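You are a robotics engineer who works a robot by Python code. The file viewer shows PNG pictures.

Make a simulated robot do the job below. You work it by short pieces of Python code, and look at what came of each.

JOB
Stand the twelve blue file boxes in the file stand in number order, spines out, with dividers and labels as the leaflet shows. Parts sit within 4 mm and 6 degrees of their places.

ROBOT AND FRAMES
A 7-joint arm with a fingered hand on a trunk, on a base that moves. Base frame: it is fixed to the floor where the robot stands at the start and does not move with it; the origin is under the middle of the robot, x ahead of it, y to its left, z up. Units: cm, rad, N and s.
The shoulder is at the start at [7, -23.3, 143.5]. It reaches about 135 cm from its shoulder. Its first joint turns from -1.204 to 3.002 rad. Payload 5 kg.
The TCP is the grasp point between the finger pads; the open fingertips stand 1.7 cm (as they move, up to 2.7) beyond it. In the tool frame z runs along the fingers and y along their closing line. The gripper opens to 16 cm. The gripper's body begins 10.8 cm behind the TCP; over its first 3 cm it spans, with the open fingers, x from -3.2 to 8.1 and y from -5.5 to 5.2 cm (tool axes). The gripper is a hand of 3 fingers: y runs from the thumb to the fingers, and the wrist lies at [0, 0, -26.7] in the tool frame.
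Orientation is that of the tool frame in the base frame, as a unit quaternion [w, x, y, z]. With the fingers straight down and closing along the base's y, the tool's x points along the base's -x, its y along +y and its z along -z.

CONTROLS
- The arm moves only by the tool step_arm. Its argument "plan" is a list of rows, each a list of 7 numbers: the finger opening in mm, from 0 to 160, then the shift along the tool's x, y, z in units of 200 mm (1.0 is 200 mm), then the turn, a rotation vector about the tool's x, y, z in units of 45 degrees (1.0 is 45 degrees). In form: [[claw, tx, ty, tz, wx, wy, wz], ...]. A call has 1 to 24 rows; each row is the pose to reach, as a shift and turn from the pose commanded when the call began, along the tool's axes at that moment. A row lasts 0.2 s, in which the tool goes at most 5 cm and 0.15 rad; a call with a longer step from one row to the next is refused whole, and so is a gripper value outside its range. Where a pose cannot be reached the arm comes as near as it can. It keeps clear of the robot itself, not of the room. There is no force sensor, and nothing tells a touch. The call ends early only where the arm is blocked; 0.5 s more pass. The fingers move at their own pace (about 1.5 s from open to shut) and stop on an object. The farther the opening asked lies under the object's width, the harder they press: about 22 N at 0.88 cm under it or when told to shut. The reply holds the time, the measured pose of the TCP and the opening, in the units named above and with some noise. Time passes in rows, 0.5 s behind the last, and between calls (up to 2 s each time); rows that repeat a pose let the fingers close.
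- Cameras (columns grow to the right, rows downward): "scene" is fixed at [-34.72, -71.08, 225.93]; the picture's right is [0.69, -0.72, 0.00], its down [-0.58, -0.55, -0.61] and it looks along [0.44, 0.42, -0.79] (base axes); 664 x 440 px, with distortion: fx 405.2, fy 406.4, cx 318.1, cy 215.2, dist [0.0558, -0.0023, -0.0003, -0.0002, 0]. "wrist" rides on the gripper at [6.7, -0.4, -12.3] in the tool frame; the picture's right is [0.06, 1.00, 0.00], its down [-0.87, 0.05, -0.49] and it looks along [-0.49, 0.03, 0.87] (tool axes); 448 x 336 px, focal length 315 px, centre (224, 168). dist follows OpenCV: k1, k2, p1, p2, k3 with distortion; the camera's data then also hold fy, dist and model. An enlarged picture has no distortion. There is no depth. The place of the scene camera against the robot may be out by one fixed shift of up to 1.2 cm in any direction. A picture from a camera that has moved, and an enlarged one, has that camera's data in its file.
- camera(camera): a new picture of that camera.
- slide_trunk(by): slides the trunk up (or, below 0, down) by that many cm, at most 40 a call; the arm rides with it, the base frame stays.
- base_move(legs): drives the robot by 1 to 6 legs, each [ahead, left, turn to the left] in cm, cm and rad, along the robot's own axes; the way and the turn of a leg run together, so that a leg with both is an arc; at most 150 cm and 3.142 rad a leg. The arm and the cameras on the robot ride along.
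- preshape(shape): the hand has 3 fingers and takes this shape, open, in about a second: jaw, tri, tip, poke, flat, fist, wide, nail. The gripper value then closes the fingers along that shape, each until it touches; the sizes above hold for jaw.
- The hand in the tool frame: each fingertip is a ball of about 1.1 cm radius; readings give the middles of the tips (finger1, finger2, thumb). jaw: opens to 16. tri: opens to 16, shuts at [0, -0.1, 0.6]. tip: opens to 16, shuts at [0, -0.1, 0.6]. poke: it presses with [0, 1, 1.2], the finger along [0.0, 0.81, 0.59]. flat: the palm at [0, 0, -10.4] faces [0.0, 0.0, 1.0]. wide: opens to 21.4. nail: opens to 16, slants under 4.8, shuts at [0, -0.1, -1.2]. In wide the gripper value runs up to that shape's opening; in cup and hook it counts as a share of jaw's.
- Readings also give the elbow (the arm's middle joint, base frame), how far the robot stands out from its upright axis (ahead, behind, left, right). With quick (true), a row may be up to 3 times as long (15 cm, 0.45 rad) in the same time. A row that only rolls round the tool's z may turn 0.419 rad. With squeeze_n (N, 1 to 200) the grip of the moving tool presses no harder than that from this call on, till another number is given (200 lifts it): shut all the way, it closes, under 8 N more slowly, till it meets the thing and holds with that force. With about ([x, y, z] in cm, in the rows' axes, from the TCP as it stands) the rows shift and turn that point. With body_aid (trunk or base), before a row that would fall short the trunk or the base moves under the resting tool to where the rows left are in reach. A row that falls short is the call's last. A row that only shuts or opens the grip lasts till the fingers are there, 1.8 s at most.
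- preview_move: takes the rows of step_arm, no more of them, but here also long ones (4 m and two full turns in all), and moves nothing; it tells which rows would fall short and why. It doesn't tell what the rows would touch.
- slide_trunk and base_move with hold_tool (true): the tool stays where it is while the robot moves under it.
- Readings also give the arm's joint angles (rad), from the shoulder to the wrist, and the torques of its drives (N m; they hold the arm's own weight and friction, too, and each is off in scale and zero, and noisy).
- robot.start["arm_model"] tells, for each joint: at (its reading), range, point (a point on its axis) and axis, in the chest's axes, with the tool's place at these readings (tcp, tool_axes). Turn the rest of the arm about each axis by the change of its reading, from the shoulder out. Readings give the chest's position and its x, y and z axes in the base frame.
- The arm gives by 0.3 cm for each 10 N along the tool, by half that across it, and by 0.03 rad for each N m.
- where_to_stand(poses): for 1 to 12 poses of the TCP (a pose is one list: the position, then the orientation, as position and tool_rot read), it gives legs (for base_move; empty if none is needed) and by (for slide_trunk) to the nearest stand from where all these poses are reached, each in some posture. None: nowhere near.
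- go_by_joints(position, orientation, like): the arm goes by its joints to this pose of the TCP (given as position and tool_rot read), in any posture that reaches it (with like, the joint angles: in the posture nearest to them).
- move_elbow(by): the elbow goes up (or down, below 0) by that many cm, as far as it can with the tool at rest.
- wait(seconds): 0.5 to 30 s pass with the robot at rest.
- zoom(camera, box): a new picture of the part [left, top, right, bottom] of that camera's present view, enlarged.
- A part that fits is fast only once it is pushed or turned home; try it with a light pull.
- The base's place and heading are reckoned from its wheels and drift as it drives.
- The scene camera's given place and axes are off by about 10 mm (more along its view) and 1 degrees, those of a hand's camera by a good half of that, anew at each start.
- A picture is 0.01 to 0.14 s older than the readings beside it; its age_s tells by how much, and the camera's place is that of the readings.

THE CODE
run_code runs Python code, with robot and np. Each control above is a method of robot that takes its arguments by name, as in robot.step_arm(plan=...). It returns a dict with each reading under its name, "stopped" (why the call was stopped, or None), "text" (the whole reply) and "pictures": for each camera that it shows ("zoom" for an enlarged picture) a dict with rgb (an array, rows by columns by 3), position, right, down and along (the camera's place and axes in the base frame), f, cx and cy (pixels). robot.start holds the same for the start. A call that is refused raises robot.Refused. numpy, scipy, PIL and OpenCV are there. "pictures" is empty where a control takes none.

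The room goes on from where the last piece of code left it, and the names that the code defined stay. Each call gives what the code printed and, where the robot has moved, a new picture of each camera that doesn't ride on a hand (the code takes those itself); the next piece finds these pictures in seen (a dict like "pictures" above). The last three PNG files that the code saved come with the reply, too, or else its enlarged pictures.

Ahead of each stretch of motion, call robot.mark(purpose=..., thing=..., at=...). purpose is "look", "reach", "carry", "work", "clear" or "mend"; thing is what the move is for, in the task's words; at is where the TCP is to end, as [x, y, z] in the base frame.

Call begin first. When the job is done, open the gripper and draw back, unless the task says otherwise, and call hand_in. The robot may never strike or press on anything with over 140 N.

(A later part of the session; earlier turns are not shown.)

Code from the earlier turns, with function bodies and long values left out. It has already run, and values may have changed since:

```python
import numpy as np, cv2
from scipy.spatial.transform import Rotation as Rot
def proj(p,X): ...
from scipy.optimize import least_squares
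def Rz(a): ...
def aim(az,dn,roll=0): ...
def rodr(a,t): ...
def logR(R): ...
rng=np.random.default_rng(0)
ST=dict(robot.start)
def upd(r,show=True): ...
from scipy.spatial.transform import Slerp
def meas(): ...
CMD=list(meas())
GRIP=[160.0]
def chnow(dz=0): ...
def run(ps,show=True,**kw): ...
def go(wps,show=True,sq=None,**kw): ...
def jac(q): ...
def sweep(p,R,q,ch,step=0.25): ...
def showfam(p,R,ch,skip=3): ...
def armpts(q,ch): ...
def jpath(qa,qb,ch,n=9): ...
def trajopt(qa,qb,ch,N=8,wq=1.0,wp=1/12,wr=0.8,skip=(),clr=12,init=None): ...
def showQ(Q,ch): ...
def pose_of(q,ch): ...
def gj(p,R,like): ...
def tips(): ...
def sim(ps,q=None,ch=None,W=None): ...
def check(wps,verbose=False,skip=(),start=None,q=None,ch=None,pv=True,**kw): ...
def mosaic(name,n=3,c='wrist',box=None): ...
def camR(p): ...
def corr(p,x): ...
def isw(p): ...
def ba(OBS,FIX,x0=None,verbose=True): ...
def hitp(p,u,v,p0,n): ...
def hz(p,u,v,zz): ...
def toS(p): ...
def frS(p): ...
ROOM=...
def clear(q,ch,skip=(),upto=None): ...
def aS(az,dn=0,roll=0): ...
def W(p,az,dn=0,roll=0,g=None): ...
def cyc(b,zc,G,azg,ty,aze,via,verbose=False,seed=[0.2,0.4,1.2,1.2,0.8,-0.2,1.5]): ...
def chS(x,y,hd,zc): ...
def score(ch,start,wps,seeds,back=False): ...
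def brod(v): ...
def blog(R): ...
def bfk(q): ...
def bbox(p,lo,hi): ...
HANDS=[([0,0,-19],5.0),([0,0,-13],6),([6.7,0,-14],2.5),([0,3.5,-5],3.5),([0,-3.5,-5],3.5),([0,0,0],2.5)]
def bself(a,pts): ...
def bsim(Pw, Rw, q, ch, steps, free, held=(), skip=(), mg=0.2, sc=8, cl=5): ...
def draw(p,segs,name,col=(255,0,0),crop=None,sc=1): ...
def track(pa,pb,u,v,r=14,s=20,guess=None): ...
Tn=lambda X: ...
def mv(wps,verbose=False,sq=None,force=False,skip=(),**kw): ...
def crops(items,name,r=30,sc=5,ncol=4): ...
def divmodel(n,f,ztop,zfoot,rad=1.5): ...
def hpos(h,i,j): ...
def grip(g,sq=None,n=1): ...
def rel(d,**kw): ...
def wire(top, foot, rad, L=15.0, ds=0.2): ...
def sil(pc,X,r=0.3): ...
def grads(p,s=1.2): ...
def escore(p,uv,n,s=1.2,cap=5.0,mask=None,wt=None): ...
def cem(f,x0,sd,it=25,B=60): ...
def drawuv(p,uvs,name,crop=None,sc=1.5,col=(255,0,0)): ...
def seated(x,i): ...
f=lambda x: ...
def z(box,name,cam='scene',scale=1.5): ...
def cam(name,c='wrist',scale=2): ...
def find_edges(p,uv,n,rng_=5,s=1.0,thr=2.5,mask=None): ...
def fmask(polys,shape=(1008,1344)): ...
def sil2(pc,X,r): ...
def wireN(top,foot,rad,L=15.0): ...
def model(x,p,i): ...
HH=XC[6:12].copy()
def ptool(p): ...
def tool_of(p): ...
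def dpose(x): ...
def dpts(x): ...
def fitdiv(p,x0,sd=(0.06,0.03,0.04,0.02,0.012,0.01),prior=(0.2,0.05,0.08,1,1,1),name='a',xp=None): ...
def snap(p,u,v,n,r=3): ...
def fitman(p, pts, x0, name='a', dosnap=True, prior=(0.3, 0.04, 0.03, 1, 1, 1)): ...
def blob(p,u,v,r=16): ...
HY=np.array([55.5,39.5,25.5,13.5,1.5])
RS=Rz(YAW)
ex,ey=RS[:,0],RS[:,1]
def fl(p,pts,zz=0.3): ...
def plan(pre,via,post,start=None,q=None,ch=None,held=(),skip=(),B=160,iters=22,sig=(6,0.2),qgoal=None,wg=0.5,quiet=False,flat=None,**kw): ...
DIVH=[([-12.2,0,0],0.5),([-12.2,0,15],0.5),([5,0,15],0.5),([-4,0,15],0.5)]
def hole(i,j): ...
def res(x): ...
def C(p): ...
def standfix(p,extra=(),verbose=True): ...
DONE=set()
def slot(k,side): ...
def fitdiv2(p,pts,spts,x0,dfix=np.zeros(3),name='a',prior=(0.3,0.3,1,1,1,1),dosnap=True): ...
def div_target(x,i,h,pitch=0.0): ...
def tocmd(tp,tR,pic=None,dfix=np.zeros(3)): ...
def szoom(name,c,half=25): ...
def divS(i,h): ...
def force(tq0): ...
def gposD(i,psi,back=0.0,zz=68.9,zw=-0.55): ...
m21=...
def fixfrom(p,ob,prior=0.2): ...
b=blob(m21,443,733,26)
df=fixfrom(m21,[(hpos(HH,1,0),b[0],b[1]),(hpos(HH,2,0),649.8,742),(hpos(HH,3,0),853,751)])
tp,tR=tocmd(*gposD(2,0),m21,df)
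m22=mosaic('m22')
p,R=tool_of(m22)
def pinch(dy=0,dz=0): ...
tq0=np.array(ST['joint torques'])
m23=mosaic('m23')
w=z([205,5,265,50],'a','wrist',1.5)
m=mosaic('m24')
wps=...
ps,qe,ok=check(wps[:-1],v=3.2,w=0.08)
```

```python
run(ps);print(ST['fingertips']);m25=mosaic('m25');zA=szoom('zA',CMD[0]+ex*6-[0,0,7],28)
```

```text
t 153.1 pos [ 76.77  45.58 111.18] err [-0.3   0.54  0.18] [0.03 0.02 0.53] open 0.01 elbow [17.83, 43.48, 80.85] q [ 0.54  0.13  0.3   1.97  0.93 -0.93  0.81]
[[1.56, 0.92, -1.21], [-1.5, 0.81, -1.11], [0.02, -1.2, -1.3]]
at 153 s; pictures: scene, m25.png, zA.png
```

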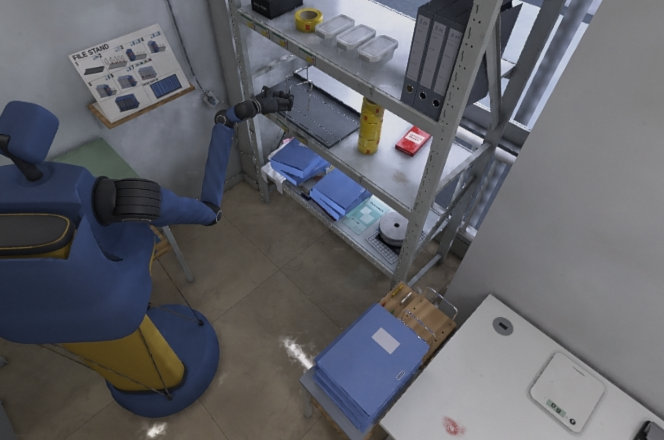

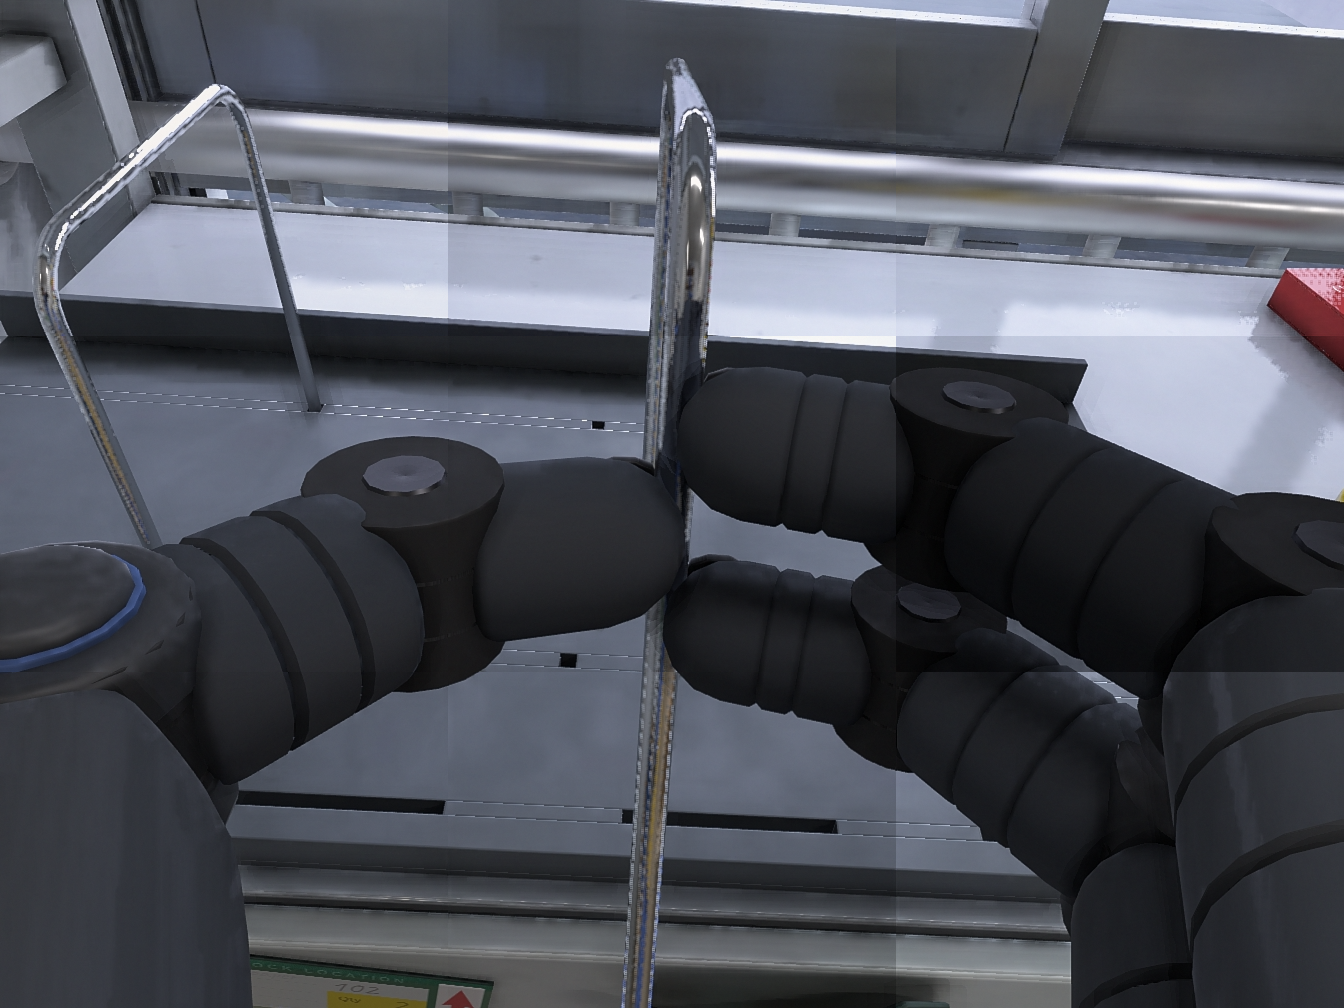

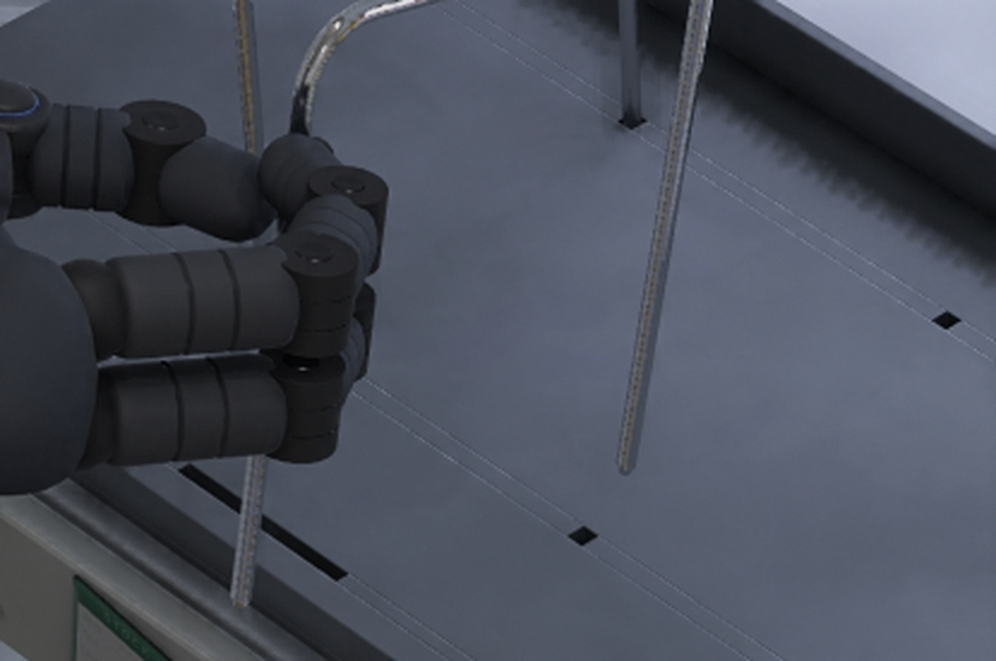

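```python
df=standfix(m25,[(slot(1,-1),444.5,806.5),(slot(2,1),623,816),(slot(2,-1),836.5,827)])
x25=fitdiv2(m25,[('ap',676,59),('fL',651,320),('fL',658,180),('nR',708,320),('nL',623,990),('nR',653,990),('nL',637,800),('nR',670,800)],
  [(zA,'nt',240,604.5),(zA,'ft',625,471),(zA,'fl',692,70),(zA,'nl',256,470)],[-0.1,-0.3,4.9,0,0.02,0],df,name=None)
def hover(x,i,pic,df,h=0.9):
    tp,tR=tocmd(*div_target(x,i,h),pic,df)
    return mv([(CMD[0]+(tp-CMD[0])*[0.6,0.7,0.45],Slerp([0,1],Rot.from_matrix([CMD[1],tR]))(0.7).as_matrix()),(tp,tR)],v=1.5,w=0.04,blend=3)
hover(x25,2,m25,df*0.7)
m26=mosaic('m26');zB=szoom('zB',frS([15,HY[2],96]),25)
```

```text
standfix 5 [-0.08 -0.03  0.06] [-0.1  0.7 -0.4 -0.   0.3 -0.4  0.4 -0.  -0.2 -0.2]
y -0.16 z -0.10 top 4.94 yaw/sag/lean [ 0.49  1.21 -0.22] res [ 0.3  0.6 -1.2  1.8 -0.6 -1.3  1.1  1.2 -0.6  0.7 -0.8 -1.2 -0.1  0.4  0.4]
  feet in S [-7.28 22.56 99.45] [ 7.32 22.79 96.04] leg dir [13.04  0.18 55.8 ]
rows 12 min self 7.7 margin 0.54 err 0.000 clr 9 mid 14 qend [ 0.51  0.19  0.38  1.59  0.49 -0.48  1.3 ]
every row is in reach
t 156.0 pos [ 89.39  47.38 104.89] err [-0.27  0.52  0.11] [-0.05 -0.14  0.07] open 0.01 elbow [18.56, 39.68, 80.41] q [ 0.51  0.19  0.36  1.61  0.51 -0.48  1.29]
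at 156 s; pictures: scene, m26.png, zB.png
```

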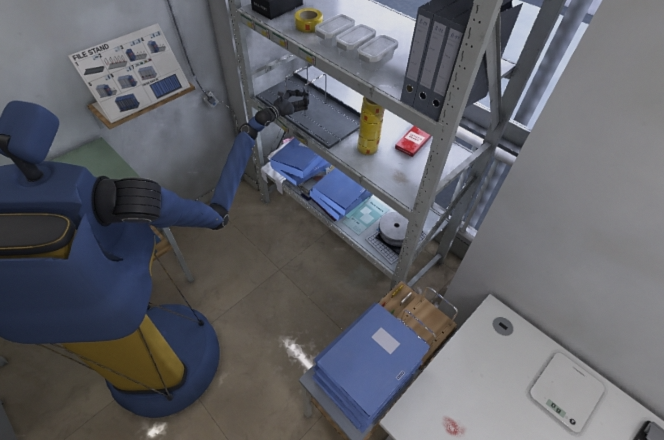

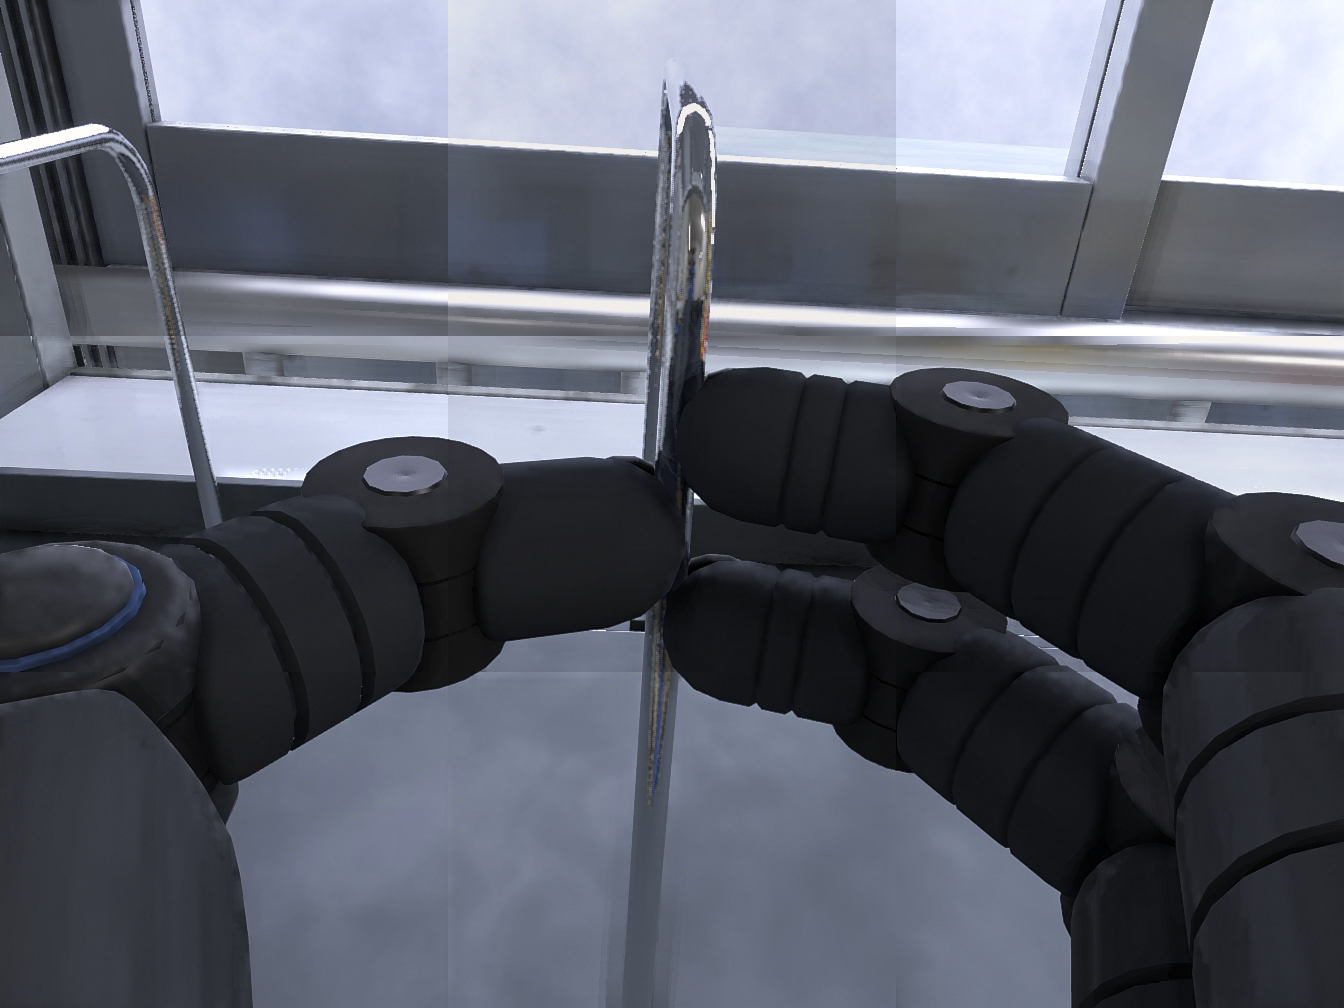

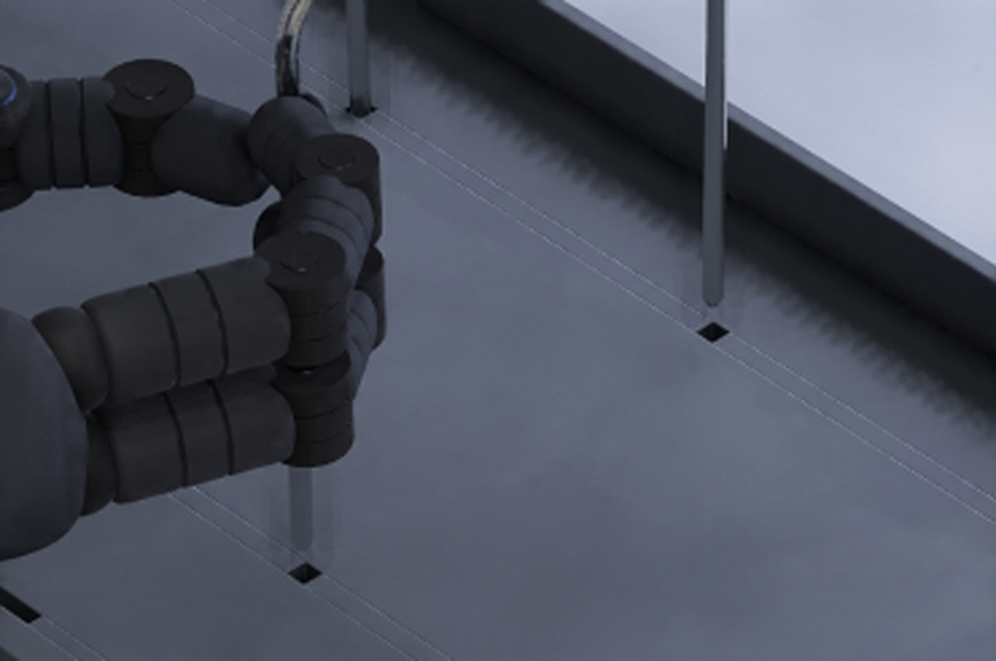

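```python
def lower(dx=0,dy=0,yaw=0,h=0.85,i=None):
    p1=CMD[0]+ex*dx+ey*dy;R1=Rz(np.radians(yaw))@CMD[1];tq0=np.array(ST['joint torques'])
    go([(p1-[0,0,0.4],R1),(p1-[0,0,h+1.5+0.2],R1)],v=0.4,blend=0.2);print('F',force(tq0))
    p=szoom('zC',frS([15,HY[i],100]),32);draw(p,[divS(i,15.6)],'zC')
lower(0.04,0,0,0.8,2)
```

```text
t 158.2 pos [ 89.45  47.26 102.58] err [-0.25  0.41  0.3 ] [ 0.19 -0.31 -0.01] open 0.01 elbow [17.9, 39.39, 79.58] q [ 0.49  0.18  0.37  1.59  0.5  -0.45  1.31]
F [ 0.2  -1.59 -4.23]
at 158 s; pictures: scene, zC.png
```

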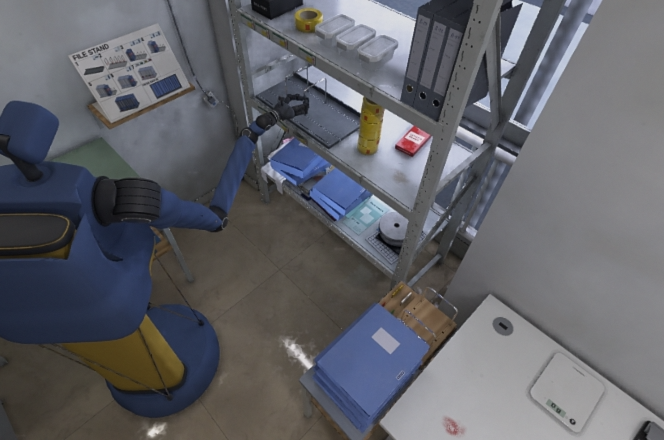

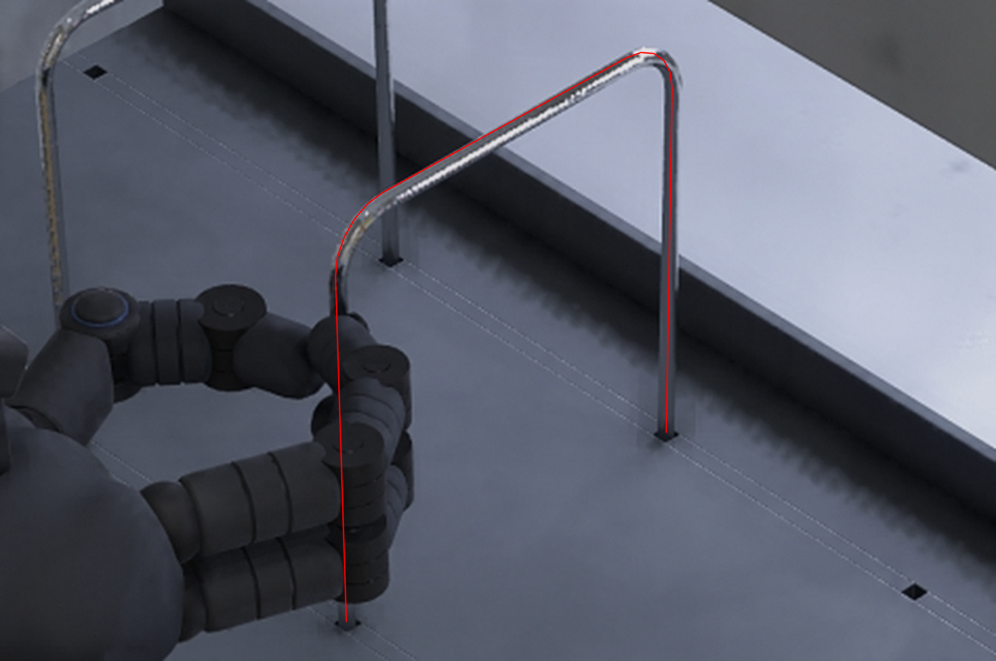

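```python
DONE.add(2);ROOM['d3']=([7.4,25,92],[23.4,26,108]);ROOM['divs']=([-36.2,-91.5,59],[-30,-75.2,74.3]);ROOM['div1']=([-16.2,-91.5,59],[-15.2,-75.2,74.3])
def release(back=3.5,g=18):
    robot.mark(purpose='clear',thing='divider',at=list(map(float,CMD[0]-CMD[1][:,2]*back)))
    p=CMD[0]+[0,0,0.15];run([(p,CMD[1],GRIP[0]),(p,CMD[1],float(g))],show=False)
    return [(p-CMD[1][:,2]*back,CMD[1],g)]
pre=release()
pg,Rg=gposD(0,45,5)
wps,qe,c=plan(pre,[W([-6,8,103],-5,5),W([-14,-20,94],-25,5),W([-24,-48,80],-40,5)],[(pg+[0,0,2]-Rg[:,2]*5,Rg,16),(pg,Rg,16),gposD(0,45)],cl=4)
robot.mark(purpose='reach',thing='divider',at=list(map(float,gposD(0,45)[0])))
ps,qe,ok=check(wps[:-1],blend=4)
if ok:run(ps);m27=mosaic('m27');p=szoom('zC',frS([15,32,100]),36);draw(p,[divS(1,15.6),divS(2,15.6)],'zC')
```

```text
cost 1.9 margin 0.56 self 7.7 clr 3.9 err 0.0 qend [-0.26  0.47  1.25  1.03  0.34  0.03  2.  ]
  via [ -1.   2. 101.] az -11 dn -7 y_z 0.00
  via [ -8. -20.  96.] az -23 dn -9 y_z -0.02
  via [-16. -52.  79.] az -39 dn -4 y_z -0.02
rows 31 min self 7.7 margin 0.57 err 0.000 clr 5 stool 14 qend [-0.28  0.37  1.24  1.19  0.36 -0.02  1.97]
every row is in reach
t 167.5 pos [ 54.15 -47.56  69.3 ] err [0.13 0.36 0.4 ] [-0.14 -0.29  0.18] open 1.59 elbow [-4.83, 2.27, 77.04] q [-0.29  0.36  1.24  1.22  0.36 -0.04  1.97]
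at 168 s; pictures: scene, m27.png, zC.png
```

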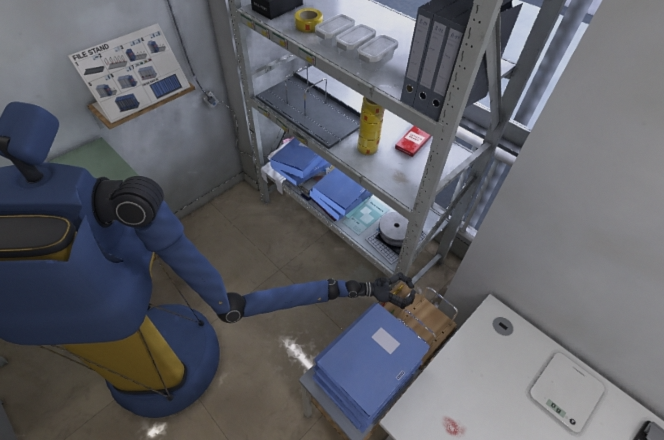

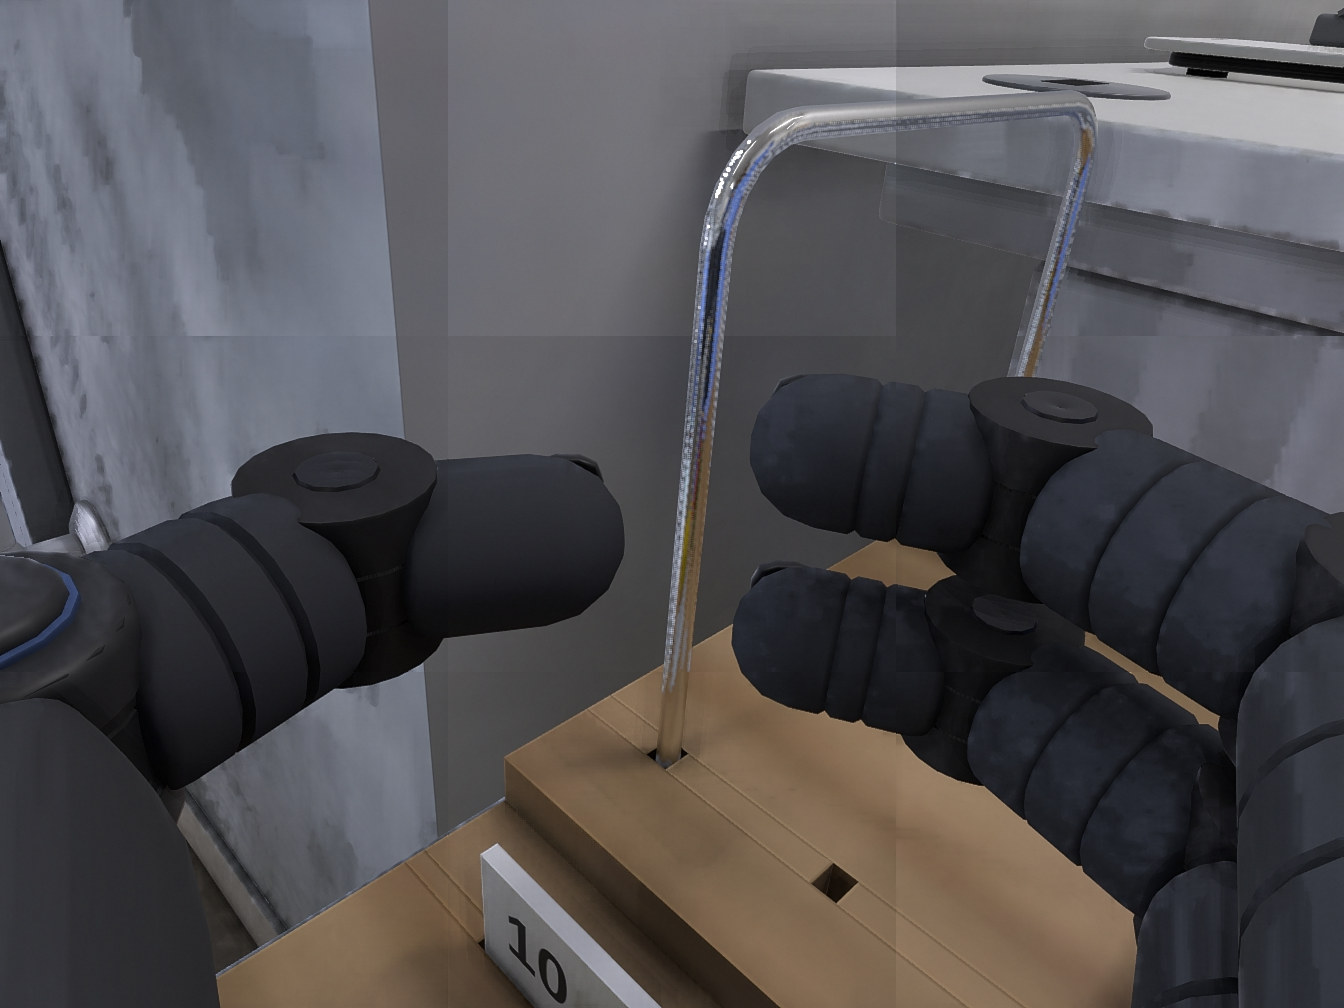

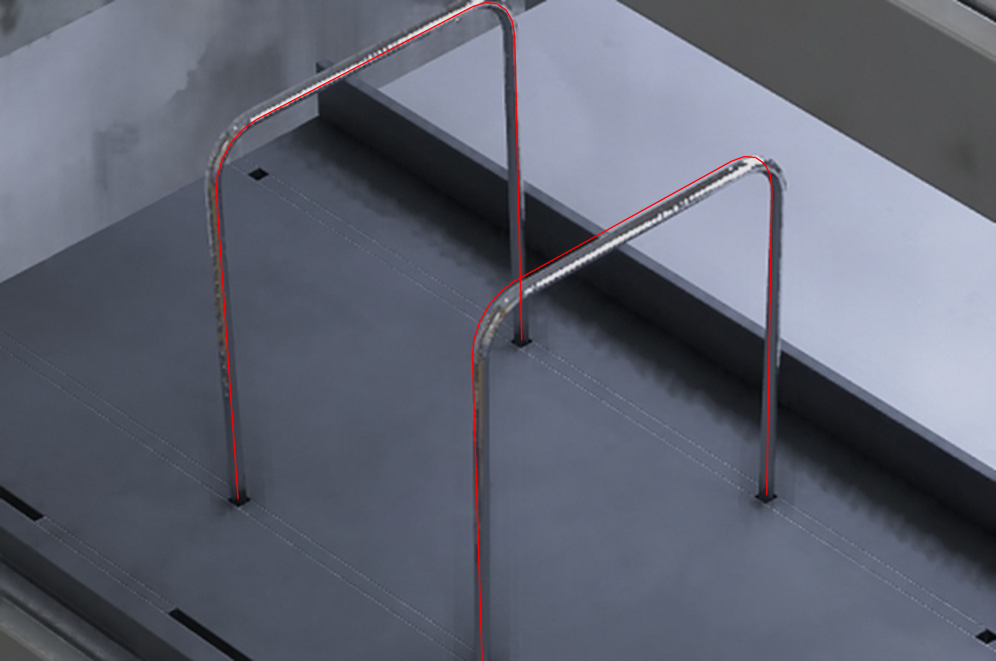

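```python
df=fixfrom(m27,[(hpos(HH,0,0),667,754.5),(hpos(HH,1,0),834.3,882.5)])
def legat(p,u,v,i,df,zz=68.9):
    # leg point seen at (u,v), taken to lean only across the divider's plane
    X=hitp(p,u,v,hpos(HH,i,0)-df,Rz(HH[3])[:,1])+df;n=hpos(HH,i,0);return n+(X-n)*(zz-n[2])/(X[2]-n[2])
L=legat(m27,706,350,0,df);print(RS.T@(L-hpos(HH,0,0)))
def gtarget(L,psi,zw=-0.52):
    R=Rz(HH[3])@aim(-90+psi,0);return L-R@np.array([0,-0.13,zw]),R
tp,tR=tocmd(*gtarget(L,45),m27,df)
go([(tp,tR)],v=2.0);m28=mosaic('m28')
print(proj(C(m28),[hpos(HH,0,0),L]),proj(ptool(m28),[0,-0.13,-0.52]))
```

```text
fix [0.08 0.13 0.02] [ 0.3 -0.7 -0.3  0.6]
[-0.08  0.    9.26]
t 169.0 pos [ 57.12 -51.83  69.05] err [0.24 0.33 0.59] [-0.03 -0.28  0.2 ] open 1.58 elbow [-0.81, -0.33, 79.35] q [-0.27  0.46  1.24  1.06  0.35  0.01  2.  ]
[[636.62 929.24]
 [671.92 516.4 ]] [[676.34 512.33]]
at 169 s; pictures: scene, m28.png
```

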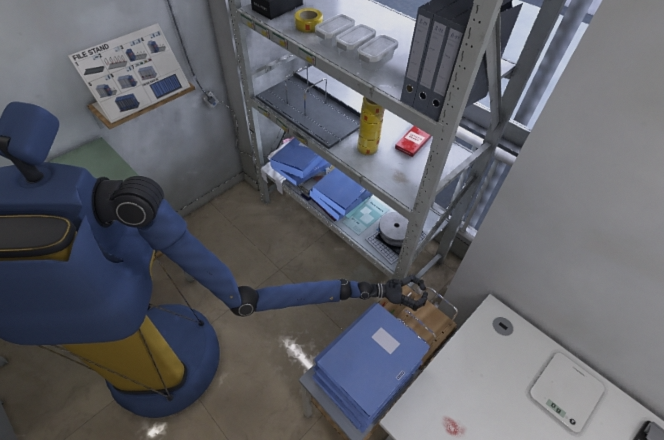

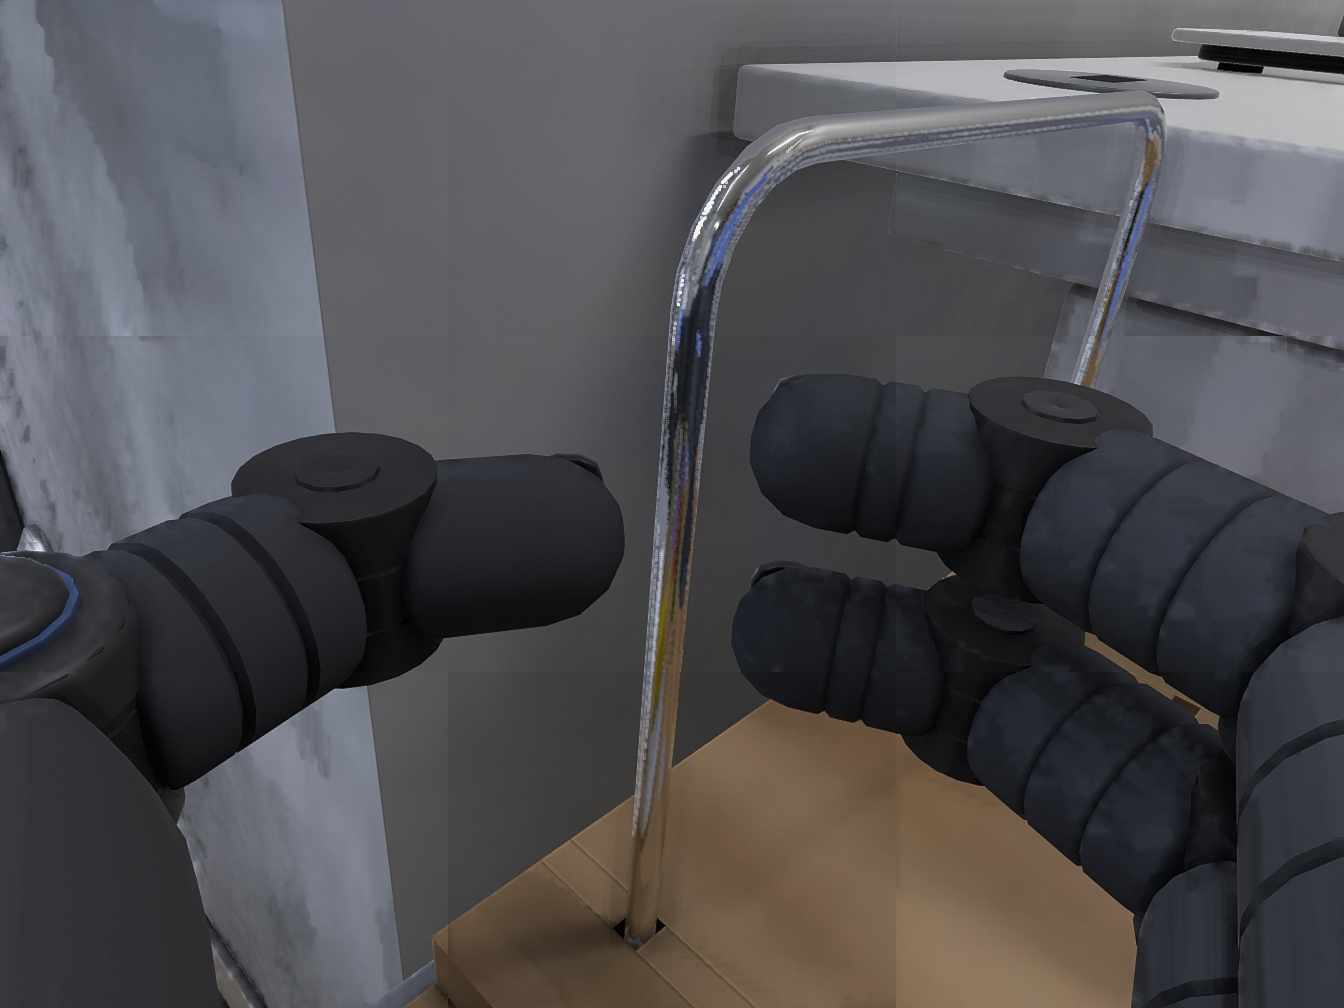

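```python
p,R=tool_of(m28);h=R.T@(hz(m28,638,927,HH[2])-p);print(h)
pinch(0,float(np.clip(h[2]-0.03+0.5,-0.3,0.3)))
robot.mark(purpose='carry',thing='divider, to the leftmost pair of holes',at=list(map(float,frS([8,55.5,103]))))
def Rx(a): return rodr(np.array([1.,0,0]),np.radians(a))
def WD(p,az,dn,psi): return (frS(p),aS(az,dn)@Rx(psi))
print(np.degrees(logR(WD([0,0,0],-90,0,45)[1]@CMD[1].T)))
pS=toS(CMD[0])
go([(CMD[0]+[0,0,3.6],CMD[1]),(CMD[0]+[0,0,6.5],rodr(-ex,np.radians(-4))@CMD[1])],v=1.0,w=0.04,blend=0.6);print(ST['fingertips'],RS.T@CMD[1][:,0])
m29=mosaic('m29');z([385,255,465,345],'b')
```

```text
[-9.25 -0.21 -0.53]
[[1.52, 0.93, -1.2], [-1.53, 0.87, -1.23], [-0.04, -1.17, -1.25]]
[[1.52, 0.93, -1.2], [-1.53, 0.87, -1.23], [-0.04, -1.17, -1.25]]
[-0.1  -0.24  0.42]
t 174.0 pos [ 57.15 -51.68  75.34] err [0.31 0.44 0.38] [-0.16 -0.32  0.11] open 0.0 elbow [-2.59, -1.22, 79.33] q [-0.3   0.44  1.28  1.24  0.3  -0.18  2.01]
[[1.5, 0.93, -1.12], [-1.53, 0.87, -1.23], [-0.04, -1.17, -1.25]] [ 0.   -0.07  1.  ]
at 174 s; pictures: scene, m29.png, b.png
```

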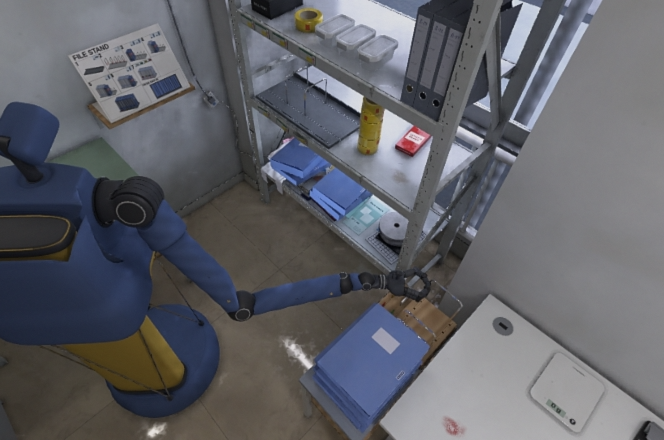

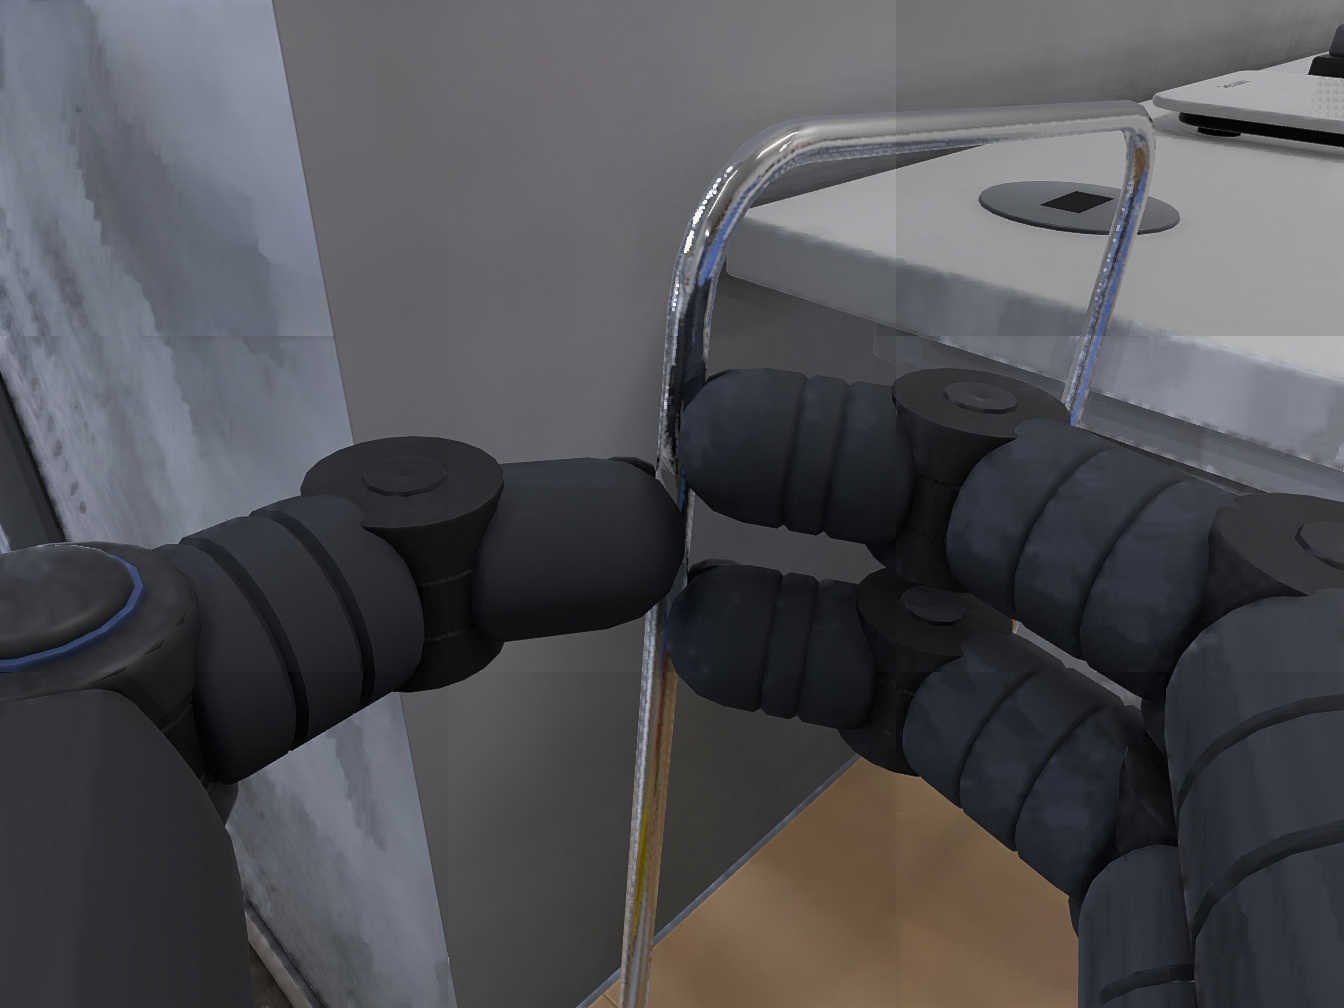

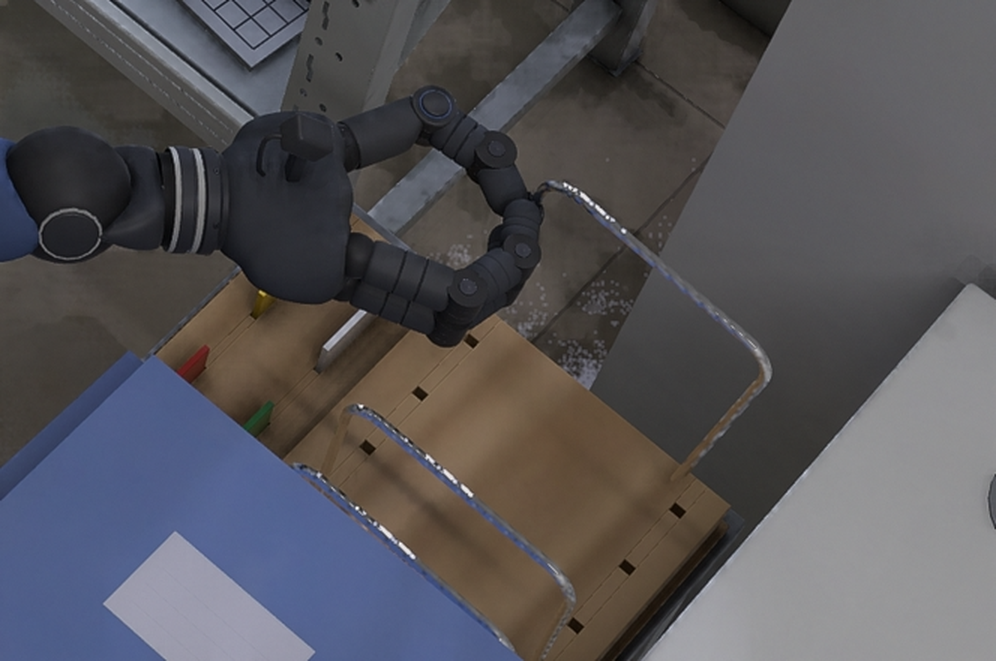

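```python
import inspect
PAX=[np.array([0,1.,0])]
def plan(pre,via,post,start=None,q=None,ch=None,held=(),skip=(),B=160,iters=22,sig=(6,0.2),qgoal=None,wg=0.5,quiet=False,flat=None,pax=(0,1,0),**kw):
    start=start or tuple(CMD);q=np.array(ST['joint angles'] if q is None else q,float);ch=ch or chnow()
    allw=[start]+pre+via+post;P0=np.array([w[0] for w in allw],float);R0=np.array([w[1] for w in allw]);i0=1+len(pre);k=len(via)
    steps=[int(np.clip(np.ceil(max(np.linalg.norm(P0[i+1]-P0[i])/9,np.linalg.norm(logR(R0[i+1]@R0[i].T))/0.22)),1,8))+(1 if i0-1<=i<i0+k else 0) for i in range(len(allw)-1)]
    free=[i0-1<=i<i0+k for i in range(len(allw)-1)];mu=np.zeros((k,6));sd=np.tile([sig[0]]*3+[sig[1]]*3,(k,1));bestx=(1e9,)
    for it in range(iters if k else 1):
        X=mu+sd*rng.standard_normal((B,k,6));X[0]=mu
        if it:X[1]=bestx[1]
        Pw=np.tile(P0,(B,1,1));Rw=np.tile(R0,(B,1,1,1));Pw[:,i0:i0+k]+=X[...,:3]
        if flat is None:Rw[:,i0:i0+k]=brod(X[...,3:])@Rw[:,i0:i0+k]
        else:Rw[:,i0:i0+k]=brod(X[...,3:]*[0,0,1])@Rw[:,i0:i0+k]@brod(flat*np.tanh(X[...,4:5]/0.25)*0.25*np.array(pax,float))
        c,info,qe=bsim(Pw,Rw,q,ch,steps,free,held,skip,**kw)
        if qgoal is not None:c=c+wg*((qe-qgoal)**2).sum(1)
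        o=np.argsort(c)[:B//8]
        if c[o[0]]<=bestx[0]:bestx=(c[o[0]],X[o[0]],info[o[0]],qe[o[0]],Pw[o[0]],Rw[o[0]])
        sd=0.6*sd+0.4*np.sqrt(((X[o]-mu)**2).mean(0));mu=X[o].mean(0)
    c,x,info,qe,Pw,Rw=bestx
    if not quiet:
        print('cost %.1f margin %.2f self %.1f clr %.1f err %.1f'%(c,*info),'qend',qe.round(2))
        for j in range(k):
            zS=RS.T@Rw[i0+j][:,2];print('  via',toS(Pw[i0+j]).round(0),'az %.0f dn %.0f'%(np.degrees(np.arctan2(zS[1],zS[0])),-np.degrees(np.arcsin(zS[2]))),'y_z %.2f'%Rw[i0+j][2,1])
    return pre+[(Pw[i0+j],Rw[i0+j])+tuple(via[j][2:]) for j in range(k)]+post,qe,c
def heldD(psi): return [(Rx(psi).T@np.array(p,float),0.5) for p in ([-12.2,0,0],[-12.2,0,15],[5,0,15],[-4,0,15],[-4,0,0])]
def heldclear(ps,held,skip=()):
    X=np.array([[toS(p+R@np.array(h[0])) for h in held] for p,R,*_ in ps]);r=np.array([h[1] for h in held])
    return sorted([(round(float((bbox(X,*b)-r).min()),1),k,int((bbox(X,*b)-r).min(1).argmin())) for k,b in ROOM.items() if k not in skip])[:4]
del ROOM['div1']
wps,qe,c=plan([WD([-17,-72,81],-90,6,45)],[WD([-20,-52,96],-75,14,45),WD([-16,-20,110],-50,16,45),WD([-14,20,111],-20,14,45)],[WD([-10,45,110.5],0,10,45),WD([-2,51.5,109],0,8,45),WD([7.9,55.5,105],0,1,45)],held=heldD(45),flat=0.6,pax=Rx(45).T@[0,1,0],cl=3.5)
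ps,qe,ok=check(wps[:-1],True,v=3.2,w=0.08);print(heldclear(ps,heldD(45)),heldclear(ps,HANDS))
```

```text
cost 2.6 margin 0.21 self 10.5 clr 2.9 err 0.0 qend [ 0.66  0.47  0.02  1.26 -0.27 -0.33  2.03]
  via [-16. -53.  91.] az -30 dn 6 y_z -0.10
  via [-17. -21. 105.] az -9 dn 7 y_z -0.11
  via [-15.  17. 112.] az 22 dn 4 y_z -0.07
0 [ 57. -52.  76.] [-0.3   0.45  1.28  1.22  0.29 -0.18  2.01] e 0.00 self 14.1 elb [-2. -1. 80.] clr 6 stack 13
3 [ 57. -46.  81.] [-0.32  0.38  1.28  1.46  0.27 -0.35  2.  ] e 0.00 self 12.8 elb [-6.  0. 78.] clr 8 stack 14
6 [ 57. -38.  86.] [-0.33  0.33  1.25  1.66  0.21 -0.47  2.  ] e 0.00 self 11.7 elb [-8.  1. 77.] clr 13 stack 14
9 [ 59. -29.  90.] [-0.34  0.3   1.22  1.82  0.14 -0.57  2.02] e 0.00 self 11.1 elb [-10.   2.  77.] clr 20 stack 14
12 [ 59. -21.  94.] [-0.33  0.28  1.18  1.97  0.09 -0.66  2.04] e 0.00 self 10.6 elb [-10.   3.  76.] clr 26 mid 14
15 [ 60. -12.  98.] [-0.32  0.28  1.12  2.09  0.04 -0.76  2.06] e 0.00 self 10.6 elb [-10.   4.  76.] clr 28 mid 14
18 [ 60.  -3. 102.] [-0.3   0.29  1.05  2.2  -0.   -0.85  2.09] e 0.00 self 10.9 elb [-8.  4. 76.] clr 30 mid 14
21 [ 61.   5. 105.] [-0.26  0.32  0.97  2.27 -0.05 -0.92  2.11] e 0.00 self 11.4 elb [-5.  5. 76.] clr 31 mid 14
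24 [ 62.  15. 107.] [-0.21  0.36  0.87  2.3  -0.1  -0.95  2.14] e 0.00 self 12.0 elb [-2.  6. 76.] clr 32 mid 14
27 [ 63.  24. 109.] [-0.15  0.4   0.76  2.31 -0.15 -0.96  2.17] e 0.00 self 12.7 elb [ 2.  7. 76.] clr 32 mid 14
30 [ 64.  33. 110.] [-0.07  0.44  0.64  2.29 -0.21 -0.96  2.21] e 0.00 self 13.5 elb [ 6.  9. 77.] clr 32 mid 14
33 [ 66.  42. 111.] [ 0.03  0.48  0.52  2.24 -0.28 -0.95  2.27] e 0.00 self 14.2 elb [11. 11. 78.] clr 30 upper 14
36 [ 68.  51. 111.] [ 0.15  0.5   0.4   2.14 -0.37 -0.9   2.34] e 0.00 self 14.5 elb [16. 14. 79.] clr 28 upper 14
39 [ 71.  60. 111.] [ 0.28  0.5   0.3   2.01 -0.46 -0.83  2.38] e 0.00 self 14.3 elb [20. 19. 81.] clr 25 upper 14
42 [ 75.  68. 110.] [ 0.41  0.49  0.2   1.84 -0.48 -0.74  2.35] e 0.00 self 14.0 elb [24. 24. 83.] clr 22 upper 14
45 [ 81.  74. 109.] [ 0.52  0.47  0.12  1.63 -0.4  -0.63  2.24] e 0.00 self 13.8 elb [27. 28. 86.] clr 18 mid 14
46 [ 82.  74. 109.] [ 0.54  0.47  0.11  1.61 -0.4  -0.62  2.23] e 0.00 self 13.8 elb [27. 29. 86.] clr 17 mid 14
rows 47 min self 10.5 margin 0.21 err 0.000 clr 6 stack 13 qend [ 0.54  0.47  0.11  1.61 -0.4  -0.62  2.23]
every row is in reach
[(1.8, 'mid', 46), (2.8, 'stool', 0), (3.2, 'd2', 41), (3.8, 'desk', 0)] [(3.9, 'divs', 0), (5.5, 'postL', 46), (6.6, 'stack', 0), (8.4, 'd2', 46)]
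at 174 s; pictures: scene
```

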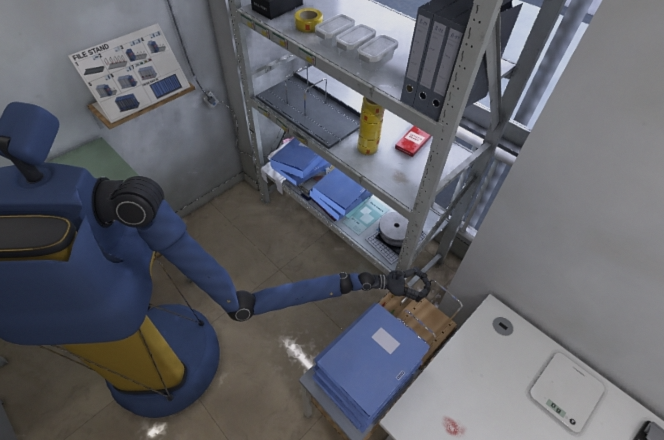

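```python
ps,qe,ok=check(wps[:-3]+[WD([-11,46.5,110.5],0,9,45)],v=3.2,w=0.08);print(heldclear(ps,heldD(45)))
if ok:
    run(ps);print(ST['fingertips']);m30=mosaic('m30');zA=szoom('zA',CMD[0]+ex*6-[0,0,7],28)
```

```text
rows 44 min self 10.5 margin 0.21 err 0.000 clr 6 stack 13 qend [ 0.4   0.47  0.19  1.88 -0.48 -0.76  2.35]
every row is in reach
[(2.8, 'stool', 0), (3.1, 'mid', 43), (3.8, 'desk', 0), (4.6, 'd2', 40)]
t 184.6 pos [ 71.83  70.32 110.28] err [-0.37  0.27 -0.22] [-0.37 -0.28  0.38] open 0.0 elbow [23.3, 24.6, 82.05] q [ 0.4   0.47  0.18  1.91 -0.49 -0.78  2.36]
[[1.5, 0.93, -1.12], [-1.53, 0.87, -1.23], [-0.04, -1.17, -1.25]]
at 185 s; pictures: scene, m30.png, zA.png
```

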